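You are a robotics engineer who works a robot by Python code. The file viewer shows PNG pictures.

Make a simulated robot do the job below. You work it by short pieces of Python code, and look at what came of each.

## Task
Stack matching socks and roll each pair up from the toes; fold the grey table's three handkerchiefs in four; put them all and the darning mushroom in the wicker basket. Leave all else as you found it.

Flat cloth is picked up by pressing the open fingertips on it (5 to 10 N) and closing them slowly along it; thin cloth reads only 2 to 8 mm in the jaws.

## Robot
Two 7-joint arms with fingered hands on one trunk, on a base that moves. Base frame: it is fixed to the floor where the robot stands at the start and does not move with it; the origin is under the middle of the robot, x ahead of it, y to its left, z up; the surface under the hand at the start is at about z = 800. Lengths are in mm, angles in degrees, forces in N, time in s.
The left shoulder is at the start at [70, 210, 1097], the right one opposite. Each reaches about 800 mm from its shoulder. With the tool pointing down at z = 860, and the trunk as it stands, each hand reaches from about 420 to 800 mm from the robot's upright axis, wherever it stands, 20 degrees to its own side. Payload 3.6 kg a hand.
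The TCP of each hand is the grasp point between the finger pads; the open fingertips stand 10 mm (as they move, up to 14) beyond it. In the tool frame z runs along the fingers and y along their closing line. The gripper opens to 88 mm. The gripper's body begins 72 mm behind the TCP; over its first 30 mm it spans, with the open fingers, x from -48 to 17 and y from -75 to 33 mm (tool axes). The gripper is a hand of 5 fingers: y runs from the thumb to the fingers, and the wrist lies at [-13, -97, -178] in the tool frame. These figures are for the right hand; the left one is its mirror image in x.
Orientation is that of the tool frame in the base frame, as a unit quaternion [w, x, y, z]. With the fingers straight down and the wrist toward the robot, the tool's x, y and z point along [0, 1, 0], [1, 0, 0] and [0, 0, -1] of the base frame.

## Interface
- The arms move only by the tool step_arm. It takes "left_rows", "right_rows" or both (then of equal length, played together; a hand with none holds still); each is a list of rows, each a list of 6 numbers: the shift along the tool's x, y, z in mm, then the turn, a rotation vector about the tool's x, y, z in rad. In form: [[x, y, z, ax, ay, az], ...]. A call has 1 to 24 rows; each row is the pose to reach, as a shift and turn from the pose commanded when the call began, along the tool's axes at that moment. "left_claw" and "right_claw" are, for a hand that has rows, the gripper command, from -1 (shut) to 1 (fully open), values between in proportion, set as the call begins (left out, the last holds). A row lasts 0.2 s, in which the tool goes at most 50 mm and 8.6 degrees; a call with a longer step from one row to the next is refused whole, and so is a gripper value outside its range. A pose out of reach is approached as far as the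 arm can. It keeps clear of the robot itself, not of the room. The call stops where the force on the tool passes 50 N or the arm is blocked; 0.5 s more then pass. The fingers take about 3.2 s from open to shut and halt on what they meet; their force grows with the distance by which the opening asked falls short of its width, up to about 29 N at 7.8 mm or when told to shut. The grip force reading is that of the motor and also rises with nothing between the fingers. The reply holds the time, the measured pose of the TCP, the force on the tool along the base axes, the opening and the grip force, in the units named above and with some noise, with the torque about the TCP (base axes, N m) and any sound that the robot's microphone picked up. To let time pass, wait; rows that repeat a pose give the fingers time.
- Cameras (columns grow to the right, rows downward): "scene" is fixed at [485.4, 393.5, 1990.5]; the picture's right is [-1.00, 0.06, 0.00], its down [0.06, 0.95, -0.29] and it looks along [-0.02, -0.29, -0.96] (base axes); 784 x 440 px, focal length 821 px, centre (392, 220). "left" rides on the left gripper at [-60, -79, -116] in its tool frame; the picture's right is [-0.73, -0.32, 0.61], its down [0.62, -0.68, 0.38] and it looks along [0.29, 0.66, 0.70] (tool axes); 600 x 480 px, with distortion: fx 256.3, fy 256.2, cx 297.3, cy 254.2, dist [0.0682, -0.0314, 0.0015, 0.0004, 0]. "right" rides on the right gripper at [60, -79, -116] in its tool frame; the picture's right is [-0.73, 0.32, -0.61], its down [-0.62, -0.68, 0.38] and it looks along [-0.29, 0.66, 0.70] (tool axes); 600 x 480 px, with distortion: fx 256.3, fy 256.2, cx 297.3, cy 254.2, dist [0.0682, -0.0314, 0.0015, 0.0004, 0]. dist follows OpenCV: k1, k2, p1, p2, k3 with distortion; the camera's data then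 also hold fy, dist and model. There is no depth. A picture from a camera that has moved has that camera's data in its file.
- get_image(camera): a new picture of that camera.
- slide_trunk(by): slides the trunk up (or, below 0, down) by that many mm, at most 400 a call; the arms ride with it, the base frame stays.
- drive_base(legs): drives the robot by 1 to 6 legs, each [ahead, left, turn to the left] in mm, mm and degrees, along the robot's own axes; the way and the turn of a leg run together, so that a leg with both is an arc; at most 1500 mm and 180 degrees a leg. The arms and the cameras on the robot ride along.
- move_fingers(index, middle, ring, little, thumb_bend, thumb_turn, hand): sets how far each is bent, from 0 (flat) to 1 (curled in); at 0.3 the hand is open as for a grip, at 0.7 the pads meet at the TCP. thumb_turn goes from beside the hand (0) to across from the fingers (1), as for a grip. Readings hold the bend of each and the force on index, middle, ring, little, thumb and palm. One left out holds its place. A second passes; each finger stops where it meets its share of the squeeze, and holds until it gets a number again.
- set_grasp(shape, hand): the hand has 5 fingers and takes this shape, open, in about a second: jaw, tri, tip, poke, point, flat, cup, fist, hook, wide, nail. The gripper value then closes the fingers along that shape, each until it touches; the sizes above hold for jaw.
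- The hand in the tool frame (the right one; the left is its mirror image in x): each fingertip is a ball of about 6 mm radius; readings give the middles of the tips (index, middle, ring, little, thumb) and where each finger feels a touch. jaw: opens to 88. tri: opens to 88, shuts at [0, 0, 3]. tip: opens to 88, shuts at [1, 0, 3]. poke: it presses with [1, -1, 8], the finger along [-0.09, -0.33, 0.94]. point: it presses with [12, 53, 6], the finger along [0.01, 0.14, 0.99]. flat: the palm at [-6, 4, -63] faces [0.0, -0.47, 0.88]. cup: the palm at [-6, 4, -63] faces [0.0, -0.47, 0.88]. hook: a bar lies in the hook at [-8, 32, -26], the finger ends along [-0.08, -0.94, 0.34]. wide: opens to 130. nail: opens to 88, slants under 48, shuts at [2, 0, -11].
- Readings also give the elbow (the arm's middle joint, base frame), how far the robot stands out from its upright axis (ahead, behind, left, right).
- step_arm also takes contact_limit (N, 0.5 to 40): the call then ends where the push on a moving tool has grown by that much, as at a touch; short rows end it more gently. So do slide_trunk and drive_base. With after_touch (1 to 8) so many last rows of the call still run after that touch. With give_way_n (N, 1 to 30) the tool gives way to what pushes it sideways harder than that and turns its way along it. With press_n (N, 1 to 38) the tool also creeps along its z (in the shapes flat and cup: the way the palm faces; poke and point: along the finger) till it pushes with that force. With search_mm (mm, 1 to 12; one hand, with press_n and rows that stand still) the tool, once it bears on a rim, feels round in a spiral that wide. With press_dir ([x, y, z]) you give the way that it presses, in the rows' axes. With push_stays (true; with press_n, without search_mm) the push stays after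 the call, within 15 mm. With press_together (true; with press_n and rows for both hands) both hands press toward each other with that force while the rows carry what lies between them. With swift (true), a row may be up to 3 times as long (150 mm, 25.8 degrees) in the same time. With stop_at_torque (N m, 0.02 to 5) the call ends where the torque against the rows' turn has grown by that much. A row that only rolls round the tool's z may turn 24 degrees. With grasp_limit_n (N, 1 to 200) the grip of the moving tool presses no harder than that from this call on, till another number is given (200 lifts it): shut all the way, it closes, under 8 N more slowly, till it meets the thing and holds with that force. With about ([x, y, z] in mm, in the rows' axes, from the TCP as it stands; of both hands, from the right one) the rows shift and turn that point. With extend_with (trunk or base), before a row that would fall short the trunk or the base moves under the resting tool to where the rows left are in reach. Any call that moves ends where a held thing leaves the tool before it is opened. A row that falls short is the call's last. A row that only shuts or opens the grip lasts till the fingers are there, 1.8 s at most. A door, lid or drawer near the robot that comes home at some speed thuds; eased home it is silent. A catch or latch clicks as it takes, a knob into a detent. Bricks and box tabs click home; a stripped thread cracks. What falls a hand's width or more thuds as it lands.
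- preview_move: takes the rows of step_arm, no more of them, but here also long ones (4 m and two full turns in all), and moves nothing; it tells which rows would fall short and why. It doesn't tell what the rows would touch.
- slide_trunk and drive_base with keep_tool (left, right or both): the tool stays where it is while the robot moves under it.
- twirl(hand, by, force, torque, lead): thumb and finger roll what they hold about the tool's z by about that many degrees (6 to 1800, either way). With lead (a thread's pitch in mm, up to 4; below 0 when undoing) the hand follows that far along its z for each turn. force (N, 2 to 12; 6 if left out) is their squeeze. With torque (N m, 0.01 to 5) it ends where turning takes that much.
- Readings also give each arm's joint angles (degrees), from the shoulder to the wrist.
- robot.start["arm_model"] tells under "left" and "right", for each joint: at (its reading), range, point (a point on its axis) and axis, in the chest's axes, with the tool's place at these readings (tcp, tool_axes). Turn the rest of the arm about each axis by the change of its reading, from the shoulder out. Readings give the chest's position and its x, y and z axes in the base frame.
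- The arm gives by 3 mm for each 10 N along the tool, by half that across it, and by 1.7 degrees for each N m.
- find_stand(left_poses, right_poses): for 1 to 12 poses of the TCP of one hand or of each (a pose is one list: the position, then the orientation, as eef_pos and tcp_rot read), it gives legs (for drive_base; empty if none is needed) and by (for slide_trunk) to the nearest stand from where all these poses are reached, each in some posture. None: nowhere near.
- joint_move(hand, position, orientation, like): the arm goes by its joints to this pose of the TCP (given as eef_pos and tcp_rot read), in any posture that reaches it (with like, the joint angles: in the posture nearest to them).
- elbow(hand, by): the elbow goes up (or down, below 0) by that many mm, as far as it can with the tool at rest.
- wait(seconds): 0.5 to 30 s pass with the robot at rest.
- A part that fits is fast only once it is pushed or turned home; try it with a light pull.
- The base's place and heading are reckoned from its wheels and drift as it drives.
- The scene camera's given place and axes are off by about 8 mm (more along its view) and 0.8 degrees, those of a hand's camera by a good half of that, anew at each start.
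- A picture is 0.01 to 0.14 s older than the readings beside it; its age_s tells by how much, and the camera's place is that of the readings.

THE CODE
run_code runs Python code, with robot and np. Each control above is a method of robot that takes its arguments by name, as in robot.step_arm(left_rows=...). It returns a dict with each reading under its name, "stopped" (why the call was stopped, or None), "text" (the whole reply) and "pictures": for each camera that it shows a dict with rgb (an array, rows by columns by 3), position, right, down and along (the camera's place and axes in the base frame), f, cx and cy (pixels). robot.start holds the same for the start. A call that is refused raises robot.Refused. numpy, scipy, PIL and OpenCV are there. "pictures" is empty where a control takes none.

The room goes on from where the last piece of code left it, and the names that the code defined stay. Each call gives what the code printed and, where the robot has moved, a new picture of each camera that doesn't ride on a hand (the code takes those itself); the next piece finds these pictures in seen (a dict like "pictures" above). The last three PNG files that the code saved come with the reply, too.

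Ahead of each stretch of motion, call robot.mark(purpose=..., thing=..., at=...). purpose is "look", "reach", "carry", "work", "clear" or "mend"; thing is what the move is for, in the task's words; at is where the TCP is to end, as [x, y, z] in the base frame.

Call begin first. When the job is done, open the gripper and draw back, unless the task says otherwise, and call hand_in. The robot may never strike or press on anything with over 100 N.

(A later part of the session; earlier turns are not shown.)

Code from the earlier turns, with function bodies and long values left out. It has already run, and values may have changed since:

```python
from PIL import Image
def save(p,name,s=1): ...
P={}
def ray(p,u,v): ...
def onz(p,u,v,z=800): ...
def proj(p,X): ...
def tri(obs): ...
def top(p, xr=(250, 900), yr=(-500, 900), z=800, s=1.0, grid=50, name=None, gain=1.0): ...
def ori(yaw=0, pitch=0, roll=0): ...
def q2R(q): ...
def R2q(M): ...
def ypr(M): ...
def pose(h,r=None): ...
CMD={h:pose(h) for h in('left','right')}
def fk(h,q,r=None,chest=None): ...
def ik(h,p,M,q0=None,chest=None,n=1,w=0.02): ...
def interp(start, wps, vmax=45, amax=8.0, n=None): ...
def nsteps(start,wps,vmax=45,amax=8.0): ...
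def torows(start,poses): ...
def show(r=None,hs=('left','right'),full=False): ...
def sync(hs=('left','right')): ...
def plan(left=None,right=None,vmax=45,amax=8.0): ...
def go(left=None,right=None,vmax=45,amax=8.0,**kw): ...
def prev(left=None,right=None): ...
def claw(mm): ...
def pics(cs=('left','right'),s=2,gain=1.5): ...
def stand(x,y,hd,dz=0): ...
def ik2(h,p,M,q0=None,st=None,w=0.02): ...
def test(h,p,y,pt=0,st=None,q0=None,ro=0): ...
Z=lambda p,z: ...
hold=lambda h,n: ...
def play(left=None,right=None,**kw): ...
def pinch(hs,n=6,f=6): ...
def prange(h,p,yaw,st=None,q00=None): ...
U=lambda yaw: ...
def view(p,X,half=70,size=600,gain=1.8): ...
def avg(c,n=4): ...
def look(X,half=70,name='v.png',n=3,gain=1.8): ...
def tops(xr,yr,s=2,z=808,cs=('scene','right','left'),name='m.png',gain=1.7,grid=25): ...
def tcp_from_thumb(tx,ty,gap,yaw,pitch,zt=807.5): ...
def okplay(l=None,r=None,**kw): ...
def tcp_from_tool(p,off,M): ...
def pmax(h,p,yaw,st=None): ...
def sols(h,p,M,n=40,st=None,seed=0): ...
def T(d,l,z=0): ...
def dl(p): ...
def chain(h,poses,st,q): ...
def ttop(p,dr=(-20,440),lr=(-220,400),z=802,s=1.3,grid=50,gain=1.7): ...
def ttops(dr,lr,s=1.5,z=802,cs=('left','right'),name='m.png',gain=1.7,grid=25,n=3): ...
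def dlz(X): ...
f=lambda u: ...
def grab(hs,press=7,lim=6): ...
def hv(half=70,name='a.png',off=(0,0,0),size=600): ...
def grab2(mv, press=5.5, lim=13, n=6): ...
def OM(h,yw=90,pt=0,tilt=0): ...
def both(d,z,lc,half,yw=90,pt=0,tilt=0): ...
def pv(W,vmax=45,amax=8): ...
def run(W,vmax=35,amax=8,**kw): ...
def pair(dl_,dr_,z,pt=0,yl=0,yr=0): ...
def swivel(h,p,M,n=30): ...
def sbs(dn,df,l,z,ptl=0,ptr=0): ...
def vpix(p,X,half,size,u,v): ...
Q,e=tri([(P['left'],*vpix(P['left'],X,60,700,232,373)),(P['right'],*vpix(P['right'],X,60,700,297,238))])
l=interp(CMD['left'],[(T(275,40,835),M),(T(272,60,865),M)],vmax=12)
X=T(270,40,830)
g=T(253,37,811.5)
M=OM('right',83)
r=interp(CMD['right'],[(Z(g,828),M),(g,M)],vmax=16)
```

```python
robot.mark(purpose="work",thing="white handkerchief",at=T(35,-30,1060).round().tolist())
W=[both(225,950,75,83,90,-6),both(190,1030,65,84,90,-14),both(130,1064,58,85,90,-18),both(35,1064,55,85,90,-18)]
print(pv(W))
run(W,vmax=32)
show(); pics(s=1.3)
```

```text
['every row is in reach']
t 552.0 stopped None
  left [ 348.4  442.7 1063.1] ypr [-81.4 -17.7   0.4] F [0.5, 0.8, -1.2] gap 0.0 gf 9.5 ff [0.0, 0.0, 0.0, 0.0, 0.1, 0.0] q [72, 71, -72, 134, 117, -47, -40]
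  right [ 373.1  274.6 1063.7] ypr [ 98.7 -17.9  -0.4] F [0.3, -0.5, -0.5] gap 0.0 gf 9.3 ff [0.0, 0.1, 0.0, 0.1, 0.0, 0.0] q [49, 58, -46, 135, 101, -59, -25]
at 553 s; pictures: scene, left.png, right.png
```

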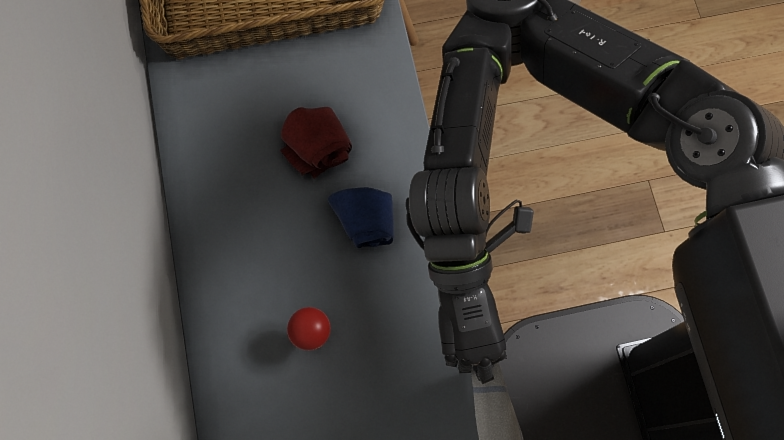

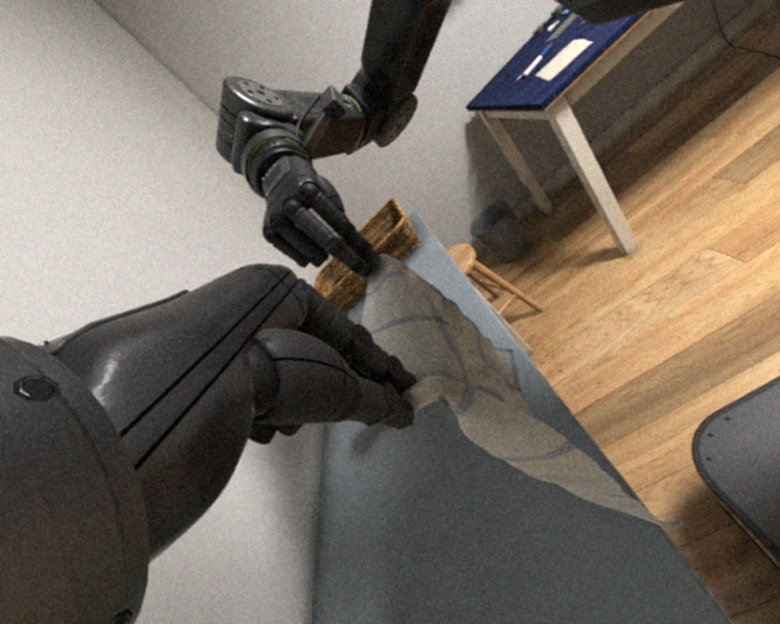

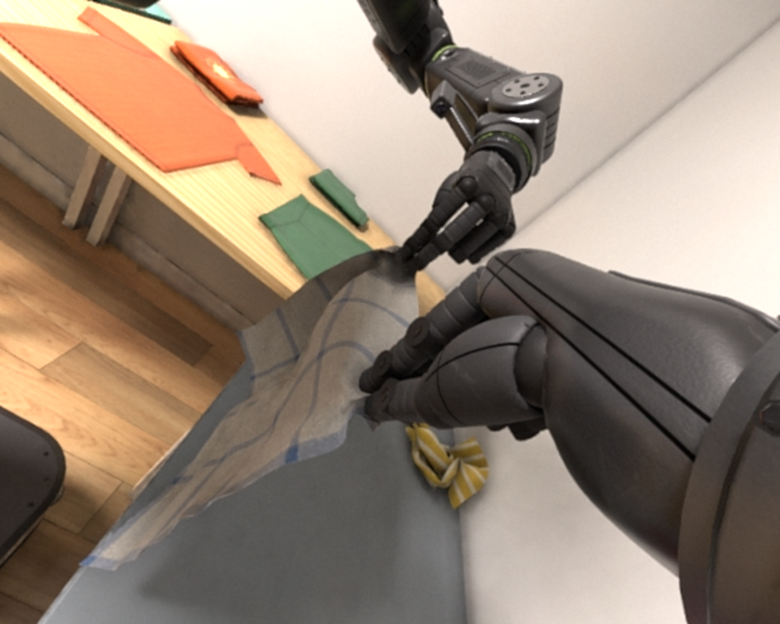

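```python
L,R=avg('left',5),avg('right',5)
X=T(25,55,930)
a=view(L,T(25,90,940),150,800,gain=2.6); b=view(R,T(25,60,940),150,800,gain=2.2)
Image.fromarray(np.hstack([a,b])).save('a.png')
for nm,(u,v) in {'BL':((680,525),(240,332)),'BR':((510,348),(82,566))}.items():
    Q,e=tri([(L,u[0]/1.3,u[1]/1.3),(R,v[0]/1.3,v[1]/1.3)]); print(nm,dlz(Q),e)
```

```text
BL [-26.9 156.8 862.2] [7.7, 7.7]
BR [ -4.8 -63.6 846.8] [4.6, 4.6]
at 556 s; pictures: a.png
```

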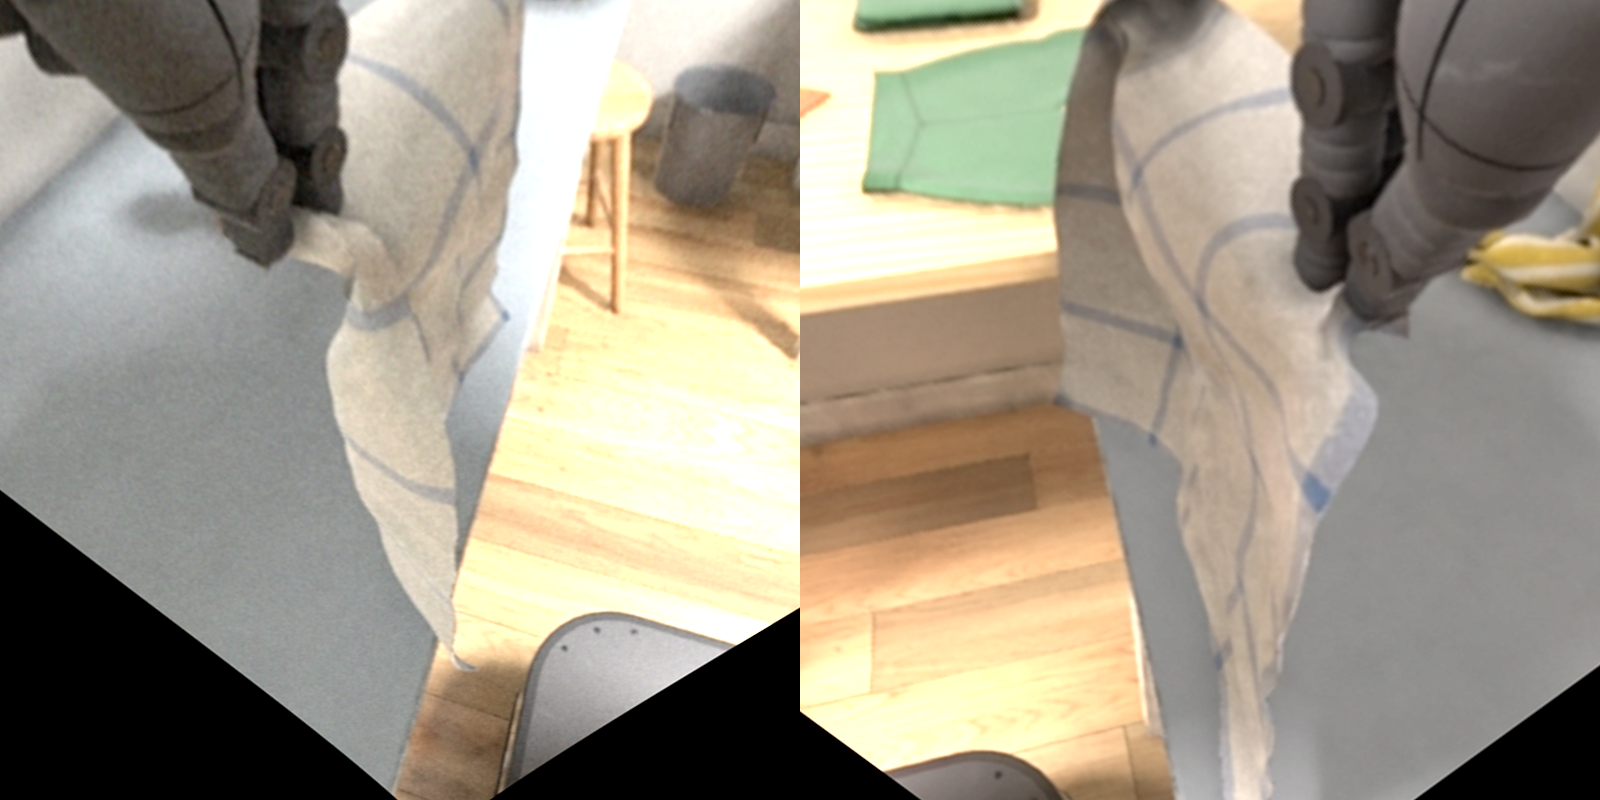

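```python
robot.mark(purpose="work",thing="white handkerchief",at=T(212,-33,912).round().tolist())
W=[both(70,1040,55,86,90,-16),both(130,988,55,88,90,-12),both(212,912,55,90,90,-6)]
run(W,vmax=20)
show(); pics(s=1.2); ttops((-20,280),(-140,240),2.0,n=0)
```

```text
t 559.1 stopped None
  left [523.1 472.1 910.7] ypr [-82.   -6.2  -0.5] F [0.5, -4.0, -0.8] gap 0.0 gf 8.7 ff [0.1, 0.0, 0.0, 0.0, 0.1, 0.0] q [68, 42, -82, 84, 112, -57, -62]
  right [548.8 298.2 910.9] ypr [98.7 -6.3  0.3] F [-0.4, 3.8, -0.4] gap 0.0 gf 8.8 ff [0.1, 0.1, 0.0, 0.0, 0.0, 0.0] q [53, 33, -58, 85, 93, -68, -54]
at 559 s; pictures: scene, left.png, right.png, m.png
```

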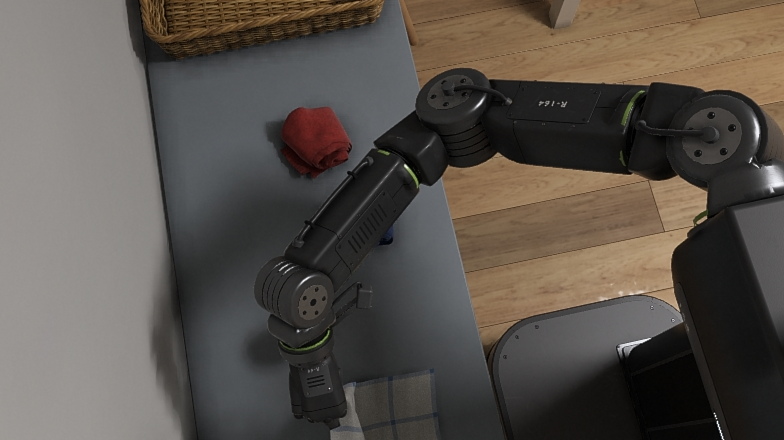

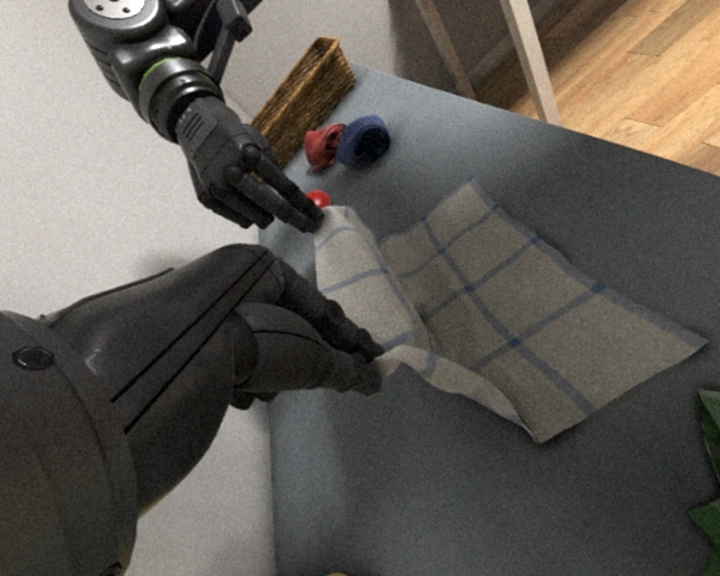

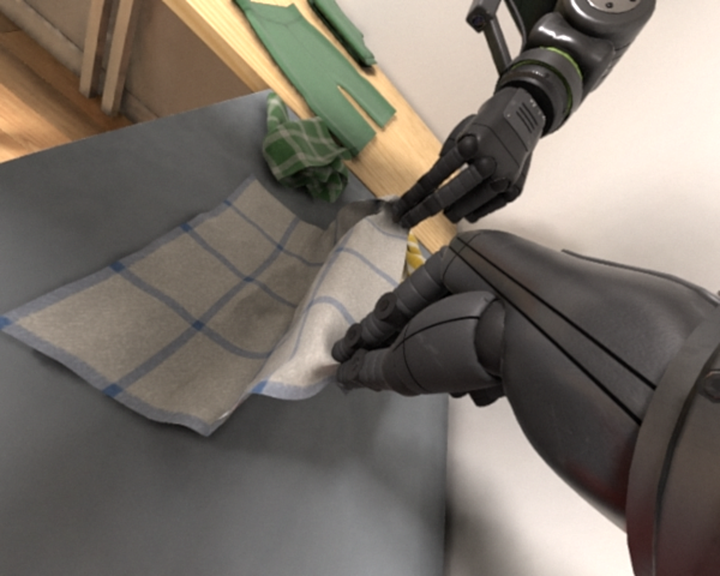

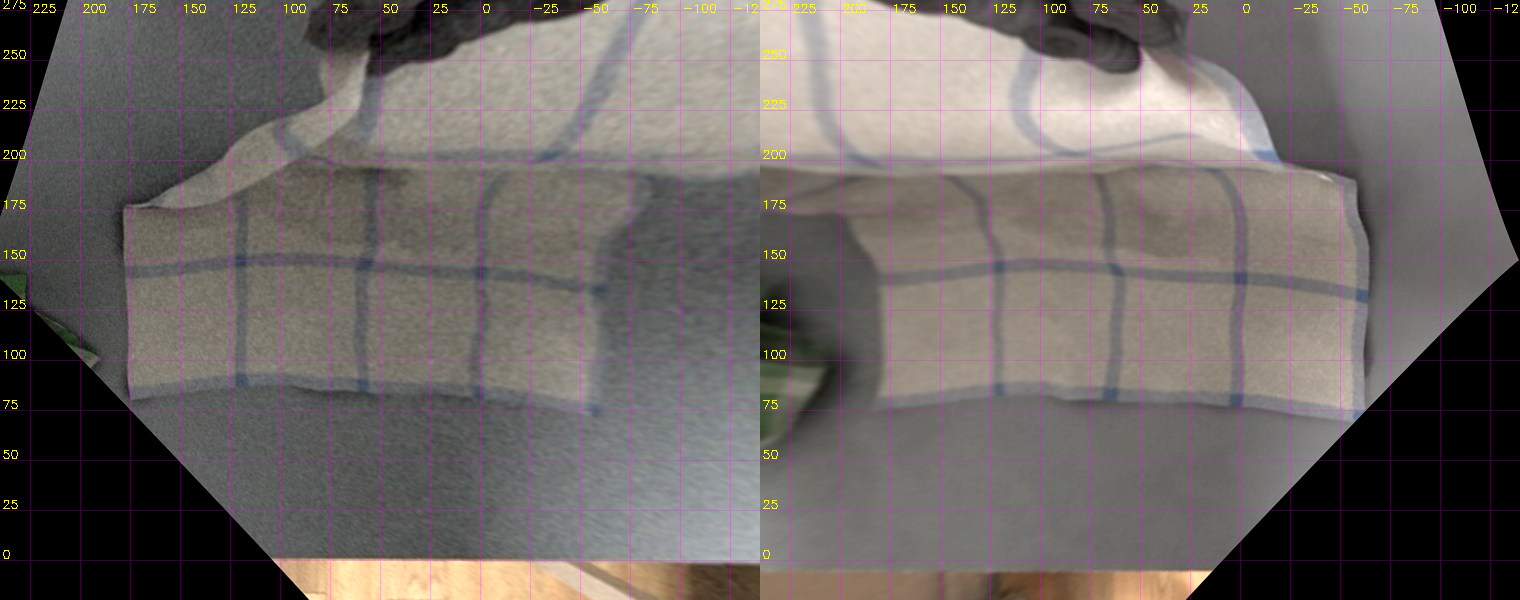

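```python
def two(dL,lL,dR,lR,z,yw=90,pt=0,tilt=0):
    return (T(dL,lL,z),OM('left',yw,pt,tilt)),(T(dR,lR,z),OM('right',yw,pt,tilt))
for tl in(-45,-55,-65,-75):
  for yw in (90,100):
    W=[two(185,144,180,-29,908,90,-6,tl*.3),two(145,144,138,-29,885,yw,-4,tl*.65),two(108,144,100,-29,848,yw,0,tl*.92),two(96,144,88,-29,826,yw,0,tl)]
    p,M=W[-1][1]
    print(tl,yw,pv(W),dlz(p+M@np.array([60,-79,-116])))
```

```text
-45 90 ['every row is in reach'] [ -36.5 -108.   865.6]
-45 100 ['every row is in reach'] [ -26.1 -117.2  875.9]
-55 90 ['every row is in reach'] [ -41.4 -108.   843.4]
-55 100 ['every row is in reach'] [ -33.  -117.2  855.4]
-65 90 ['every row is in reach'] [ -42.5 -108.   820.6]
-65 100 ['every row is in reach'] [ -36.3 -117.2  833.9]
-75 90 ['every row is in reach'] [ -39.6 -108.   798.1]
-75 100 ['every row is in reach'] [ -35.8 -117.2  812.2]
at 559 s; pictures: scene
```

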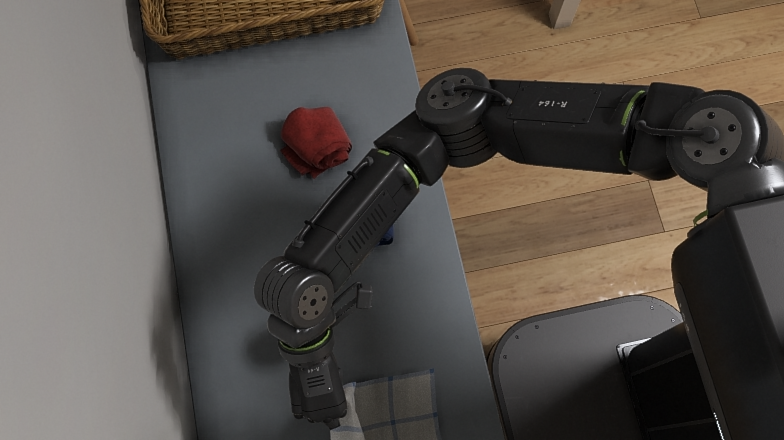

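```python
tl=-62
robot.mark(purpose="work",thing="white handkerchief",at=T(98,-29,838).round().tolist())
W=[two(188,143,183,-28,908,90,-6,tl*.3),two(148,144,141,-28,886,90,-4,tl*.65),two(116,144,108,-28,855,90,0,tl*.92),two(104,144,96,-28,838,90,0,tl)]
run(W,vmax=16,amax=6); show()
pics(s=1.4); ttops((20,260),(-140,240),2.0,n=0,z=806)
```

```text
t 562.3 stopped None
  left [417.  457.4 837.7] ypr [-81.5  -0.1  62.4] F [-1.0, -0.7, 3.3] gap 0.0 gf 8.8 ff [0.0, 0.1, 0.0, 0.0, 0.0, 0.0] q [4, 52, -54, 122, -24, -21, -12]
  right [433.9 286.5 837.8] ypr [ 98.3   0.3 -61.9] F [-0.8, 1.7, 0.2] gap 0.0 gf 9.2 ff [0.0, 0.1, 0.0, 0.0, 0.0, 0.1] q [-1, 41, -50, 122, -14, -26, -31]
at 562 s; pictures: scene, left.png, right.png, m.png
```

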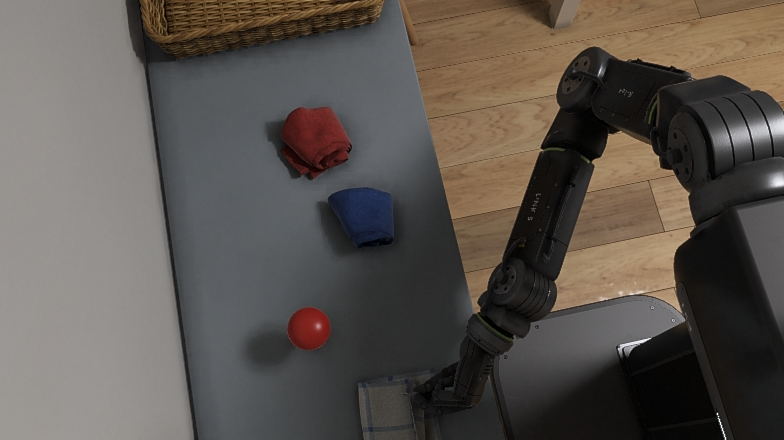

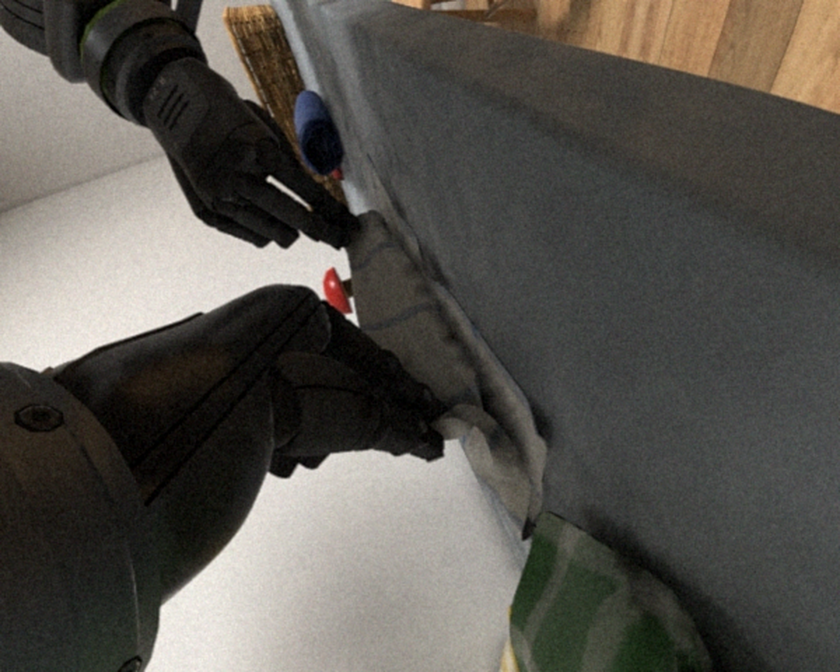

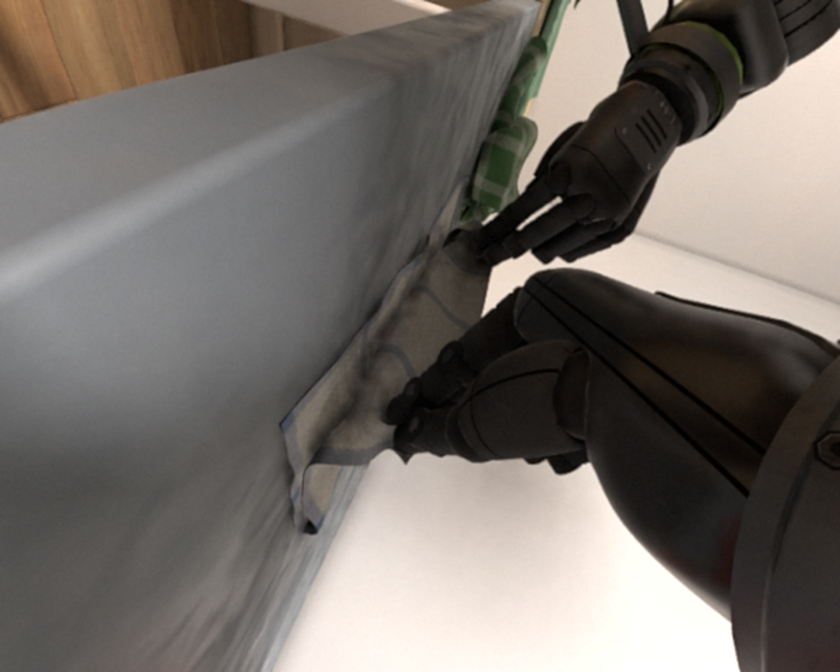

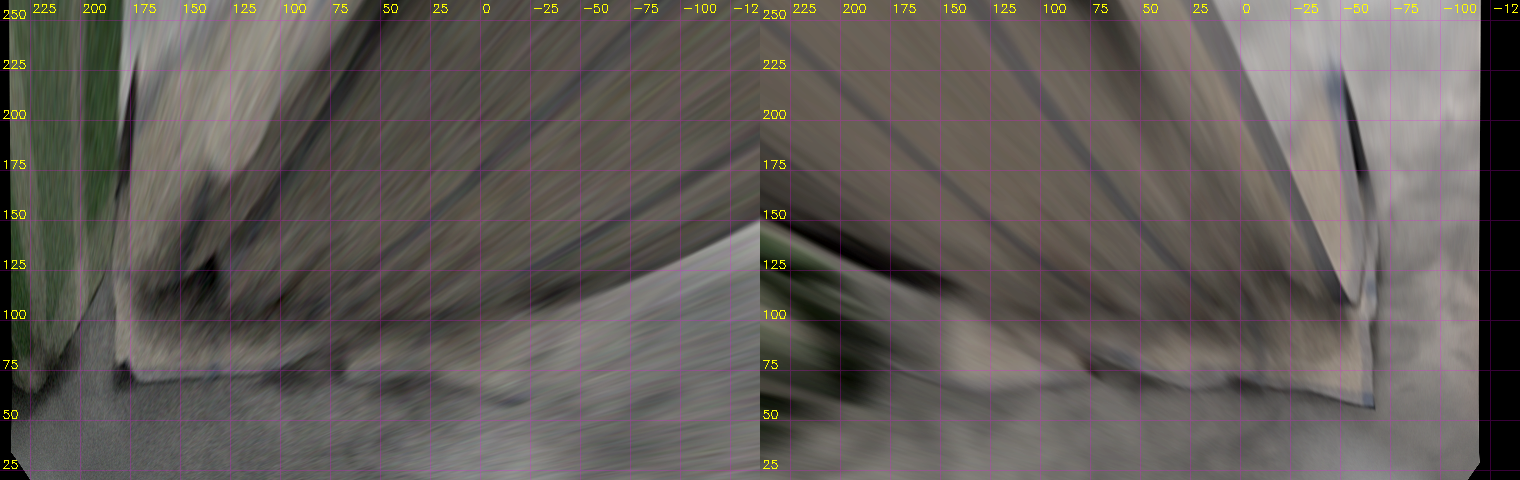

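```python
tl=-66
robot.mark(purpose="work",thing="white handkerchief",at=T(82,-28,826).round().tolist())
run([two(90,144,82,-28,827,90,0,tl)],vmax=6); show()
Image.fromarray(np.hstack([view(avg('left'),T(95,140,818),50,520,gain=2.8),view(avg('right'),T(88,-30,818),50,520,gain=2.4),view(avg('scene'),T(110,-30,810),70,520,gain=2.4)])).save('b.png')
robot.mark(purpose="clear",thing="white handkerchief",at=T(90,-40,890).round().tolist())
W=[two(89,145,81,-29,827,90,0,tl),two(84,148,76,-32,829,90,0,tl),two(64,152,56,-36,842,90,0,tl+4),two(85,155,80,-40,893,90,-5,-22)]
l=interp(CMD['left'],[w[0] for w in W],n=[2,2,3,6]); r=interp(CMD['right'],[w[1] for w in W],n=[2,2,3,6])
okplay(l,r,lc=claw(24),rc=claw(24)); show()
pics(s=1.2); ttops((20,260),(-140,240),2.0,n=0,z=806)
```

```text
t 563.4 stopped None
  left [403.1 455.2 828.3] ypr [-81.7  -0.   65.6] F [-0.8, -0.5, 3.6] gap 0.0 gf 9.6 ff [0.0, 0.1, 0.0, 0.1, 0.1, 0.0] q [-4, 49, -48, 120, -34, -17, -10]
  right [420.4 284.5 827.5] ypr [ 98.4  -0.  -66. ] F [-0.9, 1.8, 0.1] gap 0.0 gf 8.5 ff [0.1, 0.1, 0.1, 0.0, 0.1, 0.1] q [-9, 38, -46, 120, -23, -20, -30]
t 567.3 stopped None
  left [396.  465.3 895.2] ypr [-83.2  -4.3  22.5] F [-0.3, 0.5, -0.2] gap 23.2 gf 0.0 ff [0.0, 0.0, 0.1, 0.0, 0.0, 0.1] q [50, 65, -79, 128, 64, -34, -36]
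  right [420.  271.5 892.5] ypr [100.3  -4.7 -22.1] F [0.1, -0.3, -0.7] gap 23.9 gf 0.0 ff [0.0, 0.0, 0.1, 0.1, 0.0, 0.1] q [31, 53, -59, 129, 56, -48, -35]
at 567 s; pictures: scene, left.png, right.png, m.png
```

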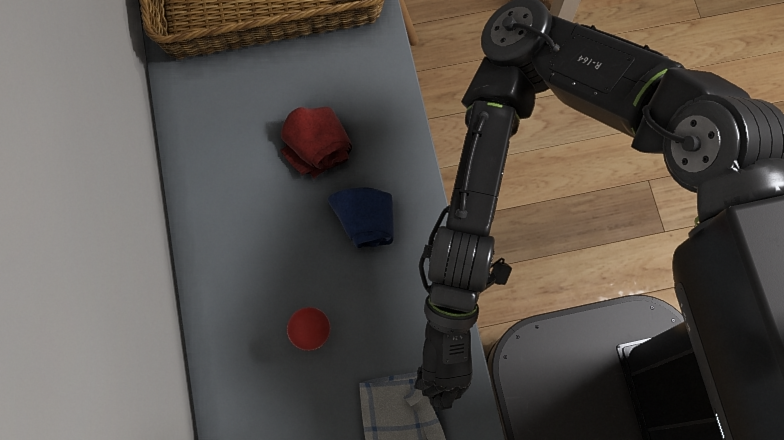

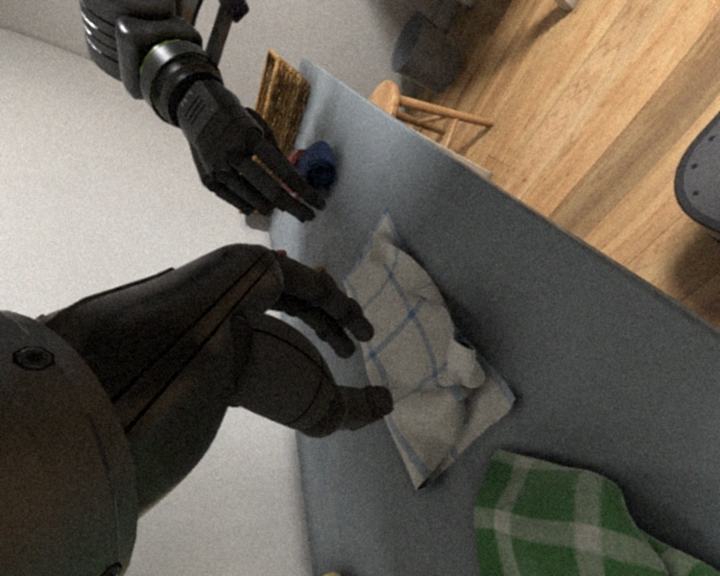

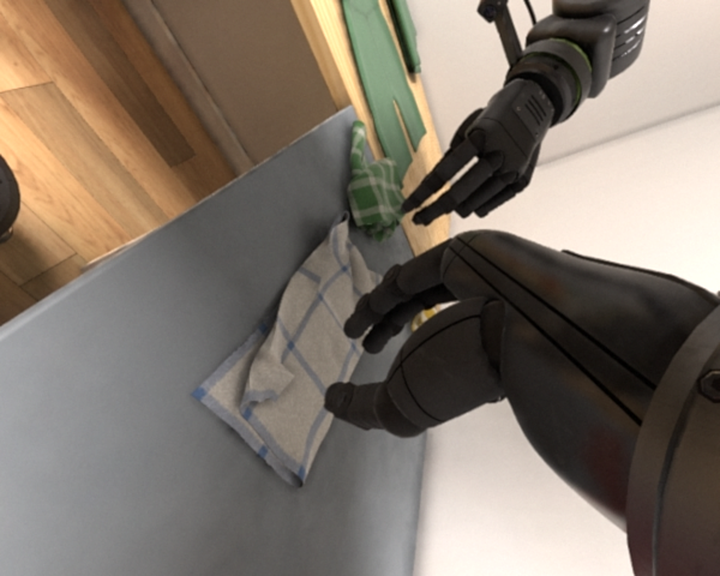

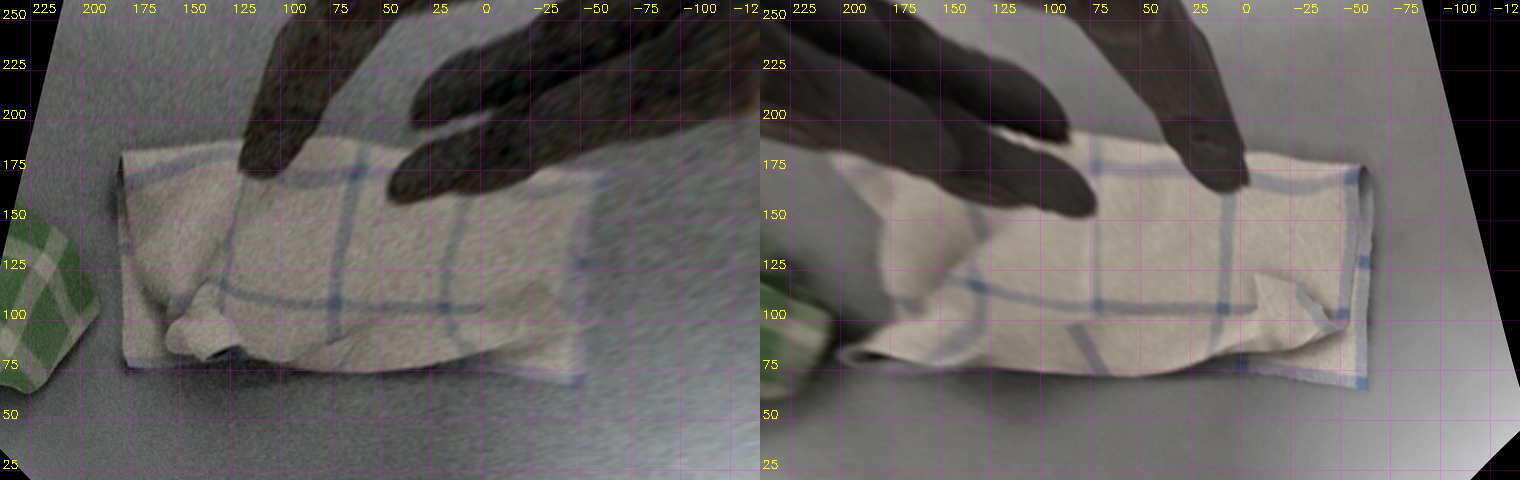

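```python
W=[((T(140,160,890),OM('left',45,-8,-8)),(T(135,-42,890),OM('right',45,-12,-8))),pair((173,161),(170,-42),850),pair((173,161),(170,-42),828)]
W2=[pair((173,161),(170,-42),811),pair((160,161),(160,-42),900),pair((100,161),(100,-42),948,0,-12,12),pair((235,161),(235,-42),817,25)]
print(pv(W),pv(W+W2))
```

```text
['every row is in reach'] ['every row is in reach']
at 567 s; pictures: scene
```

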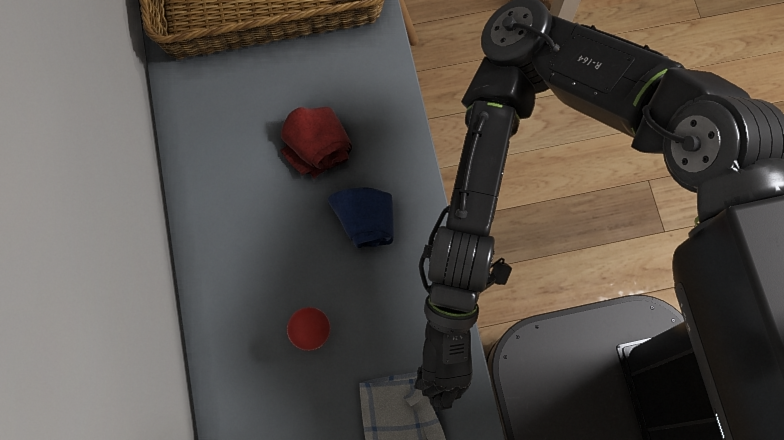

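```python
robot.mark(purpose="mend",thing="white handkerchief",at=T(170,-42,811).round().tolist())
run(W[:2],vmax=25,lc=claw(22),rc=claw(22)); show()
ttops((40,260),(-110,220),2.4,z=805); pics(s=1.2)
```

```text
t 570.5 stopped None
  left [482.3 484.4 850.1] ypr [ 8.4  0.1 -0.2] F [0.1, 0.5, 0.0] gap 20.9 gf 0.0 ff [0.1, 0.1, 0.1, 0.0, 0.0, 0.0] q [30, 37, -54, 115, 14, -80, 58]
  right [509.2 283.  850.7] ypr [ 8.2 -0.3  0.2] F [0.1, -0.1, 0.0] gap 22.0 gf 0.1 ff [0.1, 0.0, 0.1, 0.1, 0.0, 0.0] q [49, 35, -78, 113, 18, -80, 77]
at 570 s; pictures: scene, m.png, left.png, right.png
```

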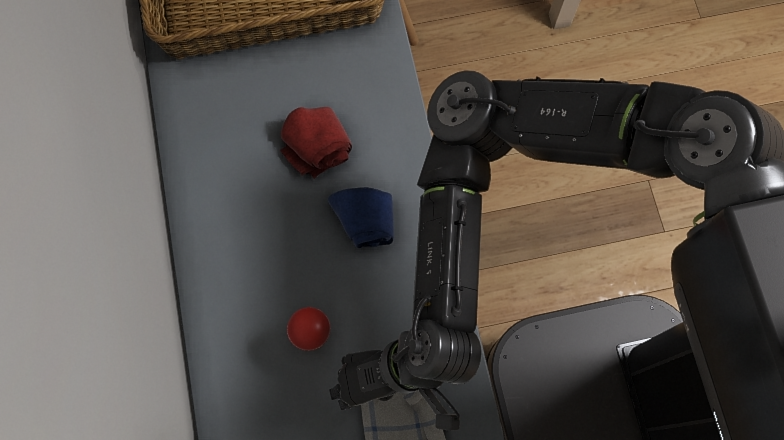

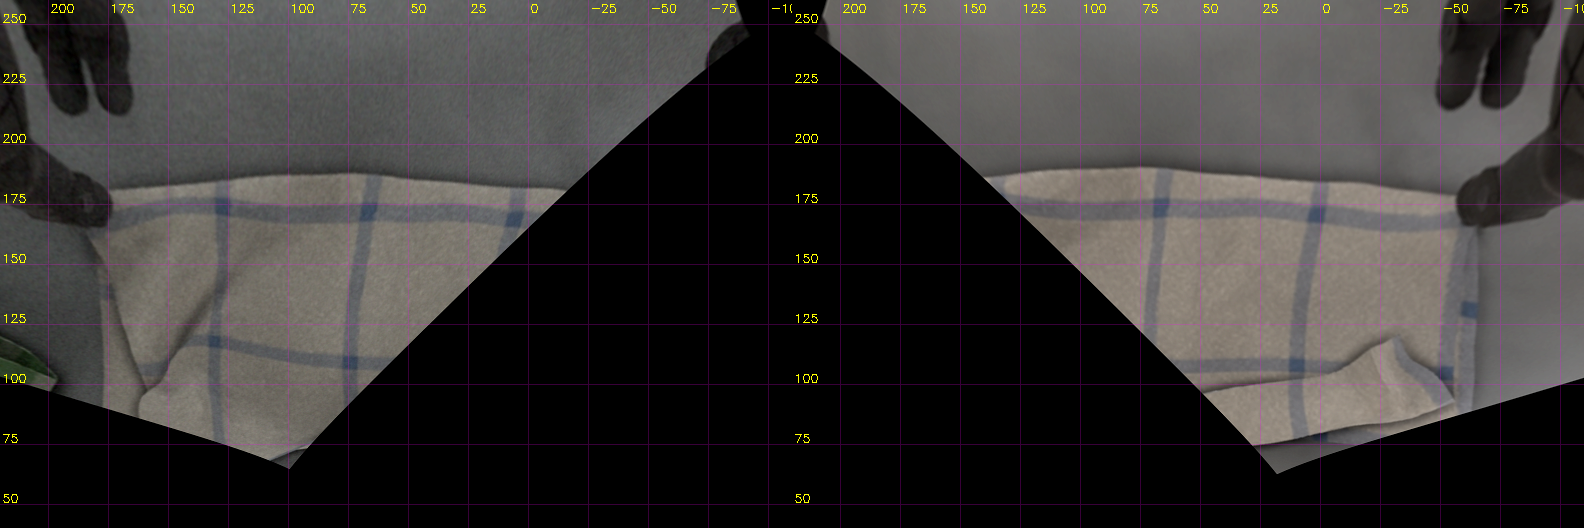

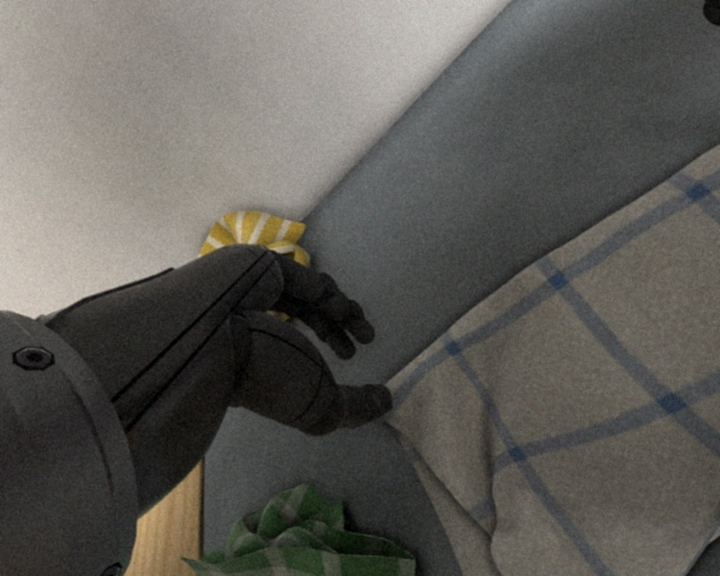

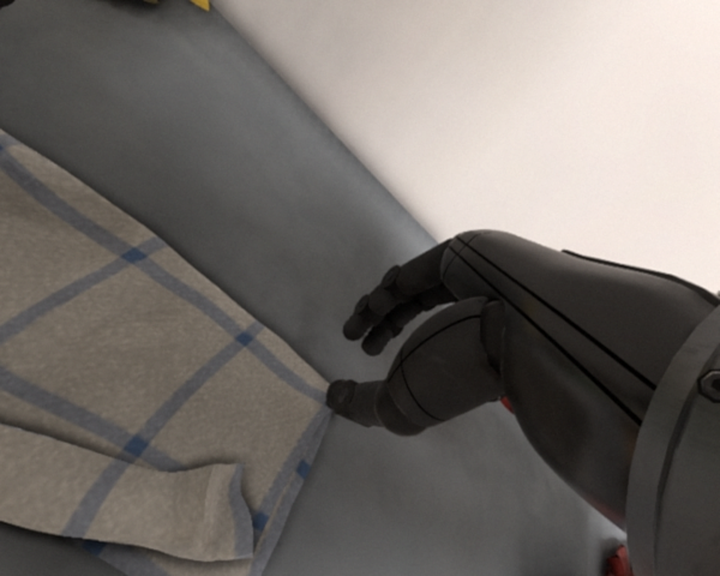

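```python
run([pair((171,161),(168,-42),828),pair((171,161),(168,-42),811.5)],vmax=14)
grab2({'left':(0,0,0),'right':(0,0,0)},press=5,lim=10,n=2); show(full=True)
run([pair((169,160),(167,-42),835),pair((160,160),(159,-42),862)],vmax=14,grasp_limit_n=9); show()
hv(80,off=(0,0,-25))
```

```text
[('left', 810.2, 7.7), ('right', 810.5, 5.4)]
t 576.0 stopped None
  left [481.4 483.  810.3] ypr [ 8.3  0.1 -0.2] F [-0.6, -1.4, 4.6] gap 0.0 gf 9.8 ff [0.0, 0.1, 0.1, 0.1, 0.0, 0.1] q [27, 35, -55, 109, 11, -74, 59]
    tips [[-6.9, 3.1, 4.1], [7.0, 2.7, 4.1], [20.8, -4.0, -55.1], [30.3, -4.4, -58.5], [0.0, -7.3, 2.7]] bend [0.7, 0.71, 1.0, 1.0, 0.7, 1.0] elbow [170.0, 683.0, 986.0]
  right [507.4 282.7 811.6] ypr [ 8.3 -0.1 -0.2] F [-1.0, 0.8, 4.5] gap 0.0 gf 9.7 ff [0.0, 0.2, 0.0, 0.1, 0.0, 0.0] q [45, 34, -80, 107, 14, -76, 78]
    tips [[7.3, -2.2, 2.6], [-4.7, 5.0, 4.9], [-20.8, -4.6, -55.2], [-31.1, -4.1, -59.1], [-0.2, -6.3, 3.6]] bend [0.71, 0.69, 1.0, 1.0, 0.7, 1.0] elbow [339.0, -24.0, 1028.0]
t 577.6 stopped None
  left [470.1 482.2 862. ] ypr [ 8.3 -0.1  0.2] F [0.1, -0.5, -1.5] gap 0.0 gf 9.3 ff [0.0, 0.0, 0.0, 0.0, 0.0, 0.0] q [39, 42, -65, 119, 18, -81, 67]
  right [498.3 282.1 861.8] ypr [ 8.8  0.4 -0. ] F [-0.2, 0.1, -0.3] gap 0.0 gf 8.8 ff [0.0, 0.1, 0.0, 0.0, 0.0, 0.0] q [57, 37, -86, 116, 23, -81, 83]
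at 578 s; pictures: scene, a.png
```

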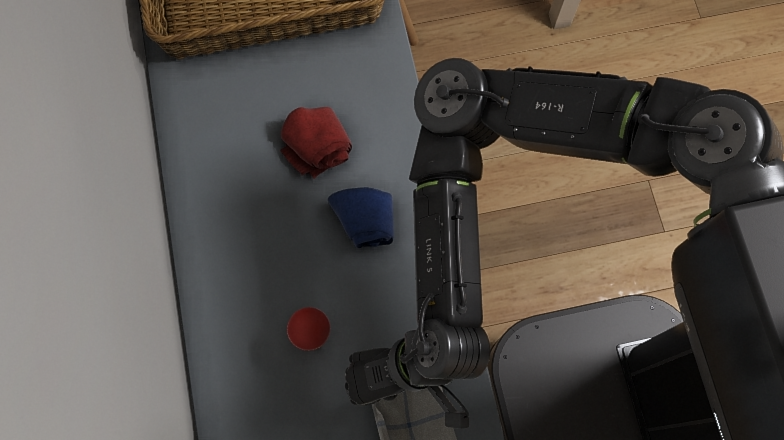

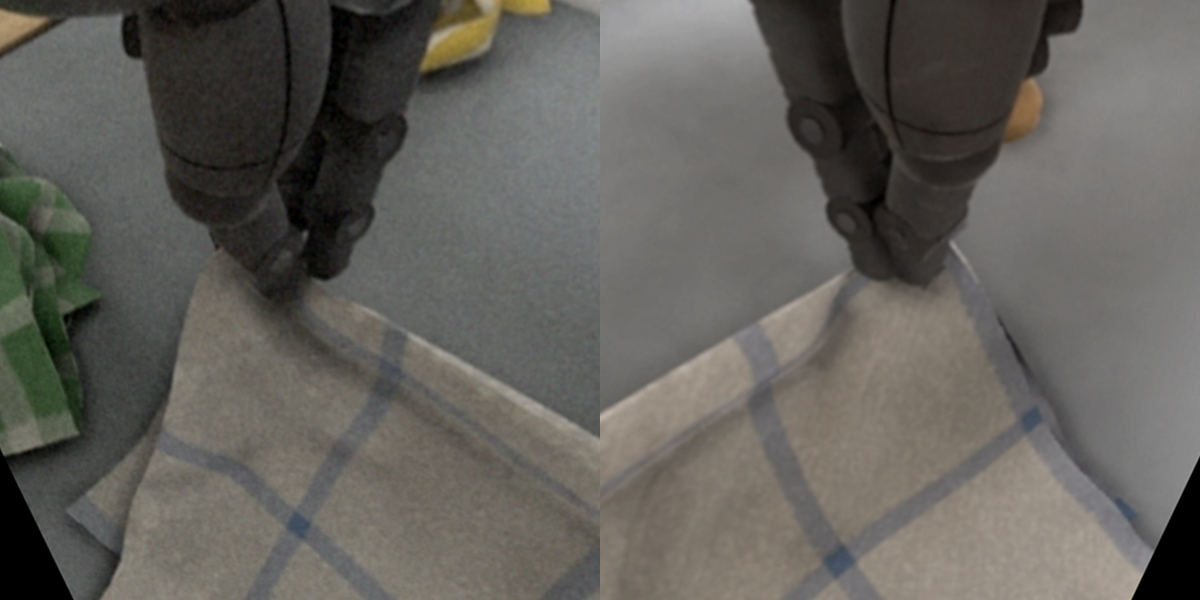

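```python
robot.mark(purpose="work",thing="white handkerchief",at=T(236,-42,818).round().tolist())
run([pair((145,160),(145,-42),905,0,-5,5),pair((110,160),(110,-42),955,0,-12,12)],vmax=22); show(); pics(s=1.2)
```

```text
t 579.3 stopped None
  left [419.9 474.6 954.1] ypr [-3.3  0.   0.2] F [0.5, -0.2, -0.6] gap 0.0 gf 8.4 ff [0.0, 0.1, 0.0, 0.0, 0.0, 0.1] q [62, 53, -79, 137, 35, -81, 71]
  right [450.1 274.9 955. ] ypr [20.2 -0.1  0.1] F [0.1, 0.1, 0.3] gap 0.0 gf 8.9 ff [0.0, 0.0, 0.1, 0.1, 0.1, 0.0] q [79, 44, -97, 134, 37, -80, 85]
at 580 s; pictures: scene, left.png, right.png
```

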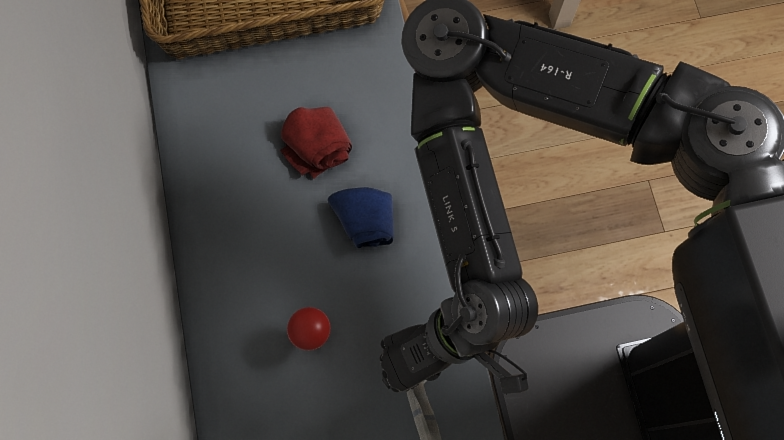

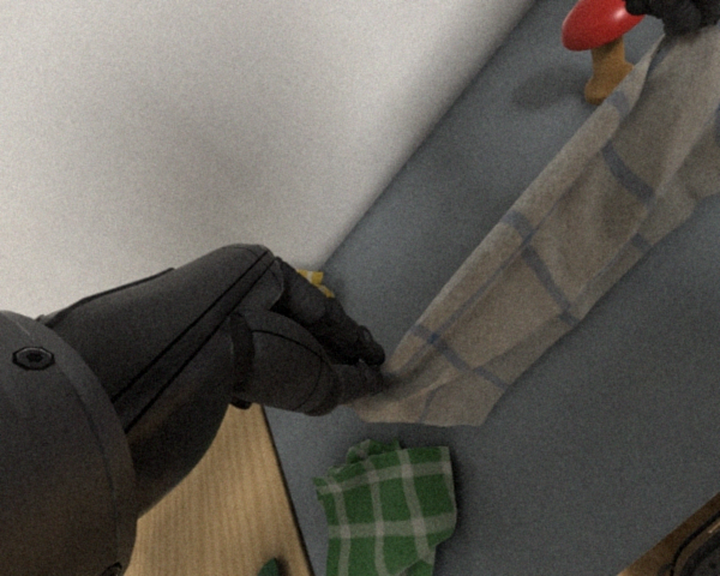

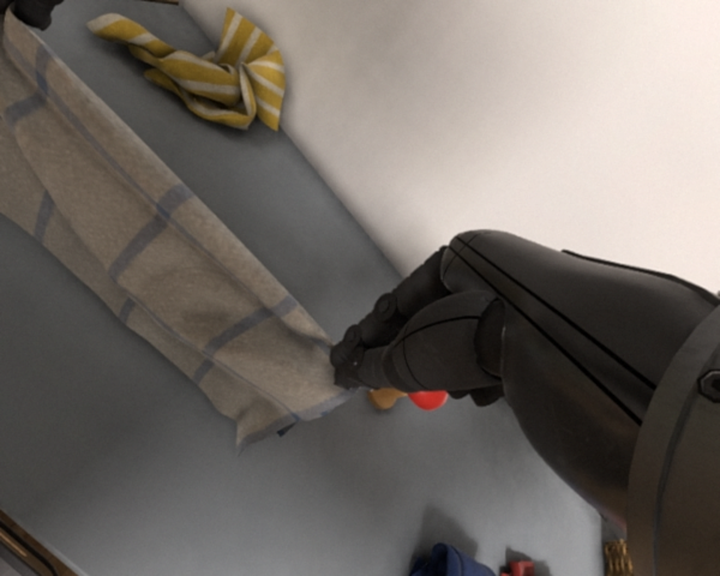

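```python
KEEP={'a':(avg('left',6),avg('right',6))}
run([pair((132,160),(132,-42),934,4,-9,9),pair((178,160),(178,-42),890,12,-4,4),pair((232,160),(232,-42),833,22),pair((246,161),(246,-43),818,26)],vmax=16)
robot.mark(purpose="clear",thing="white handkerchief",at=T(235,-42,885).round().tolist())
W=[pair((247,161),(247,-43),821,26),pair((250,162),(250,-44),827,26),pair((258,163),(258,-44),850,22),pair((235,160),(232,-40),890,8,-15,15)]
l=interp(CMD['left'],[w[0] for w in W],n=[2,2,2,3]); r=interp(CMD['right'],[w[1] for w in W],n=[2,2,2,3])
okplay(l,r,lc=claw(22),rc=claw(22)); show()
ttops((80,320),(-110,220),2.4,z=805); pics(s=1.2)
```

```text
t 586.4 stopped None
  left [543.9 492.2 890.2] ypr [-6.7  8.   0. ] F [-0.8, 0.0, -0.4] gap 22.4 gf 0.0 ff [0.0, 0.0, 0.0, 0.0, 0.0, 0.0] q [75, 40, -94, 100, 52, -59, 54]
  right [571.1 294.5 890.3] ypr [23.2  8.  -0. ] F [0.7, -0.1, -0.5] gap 23.6 gf 0.0 ff [0.0, 0.0, 0.0, 0.0, 0.0, 0.0] q [83, 32, -105, 98, 53, -57, 65]
at 586 s; pictures: scene, m.png, left.png, right.png
```

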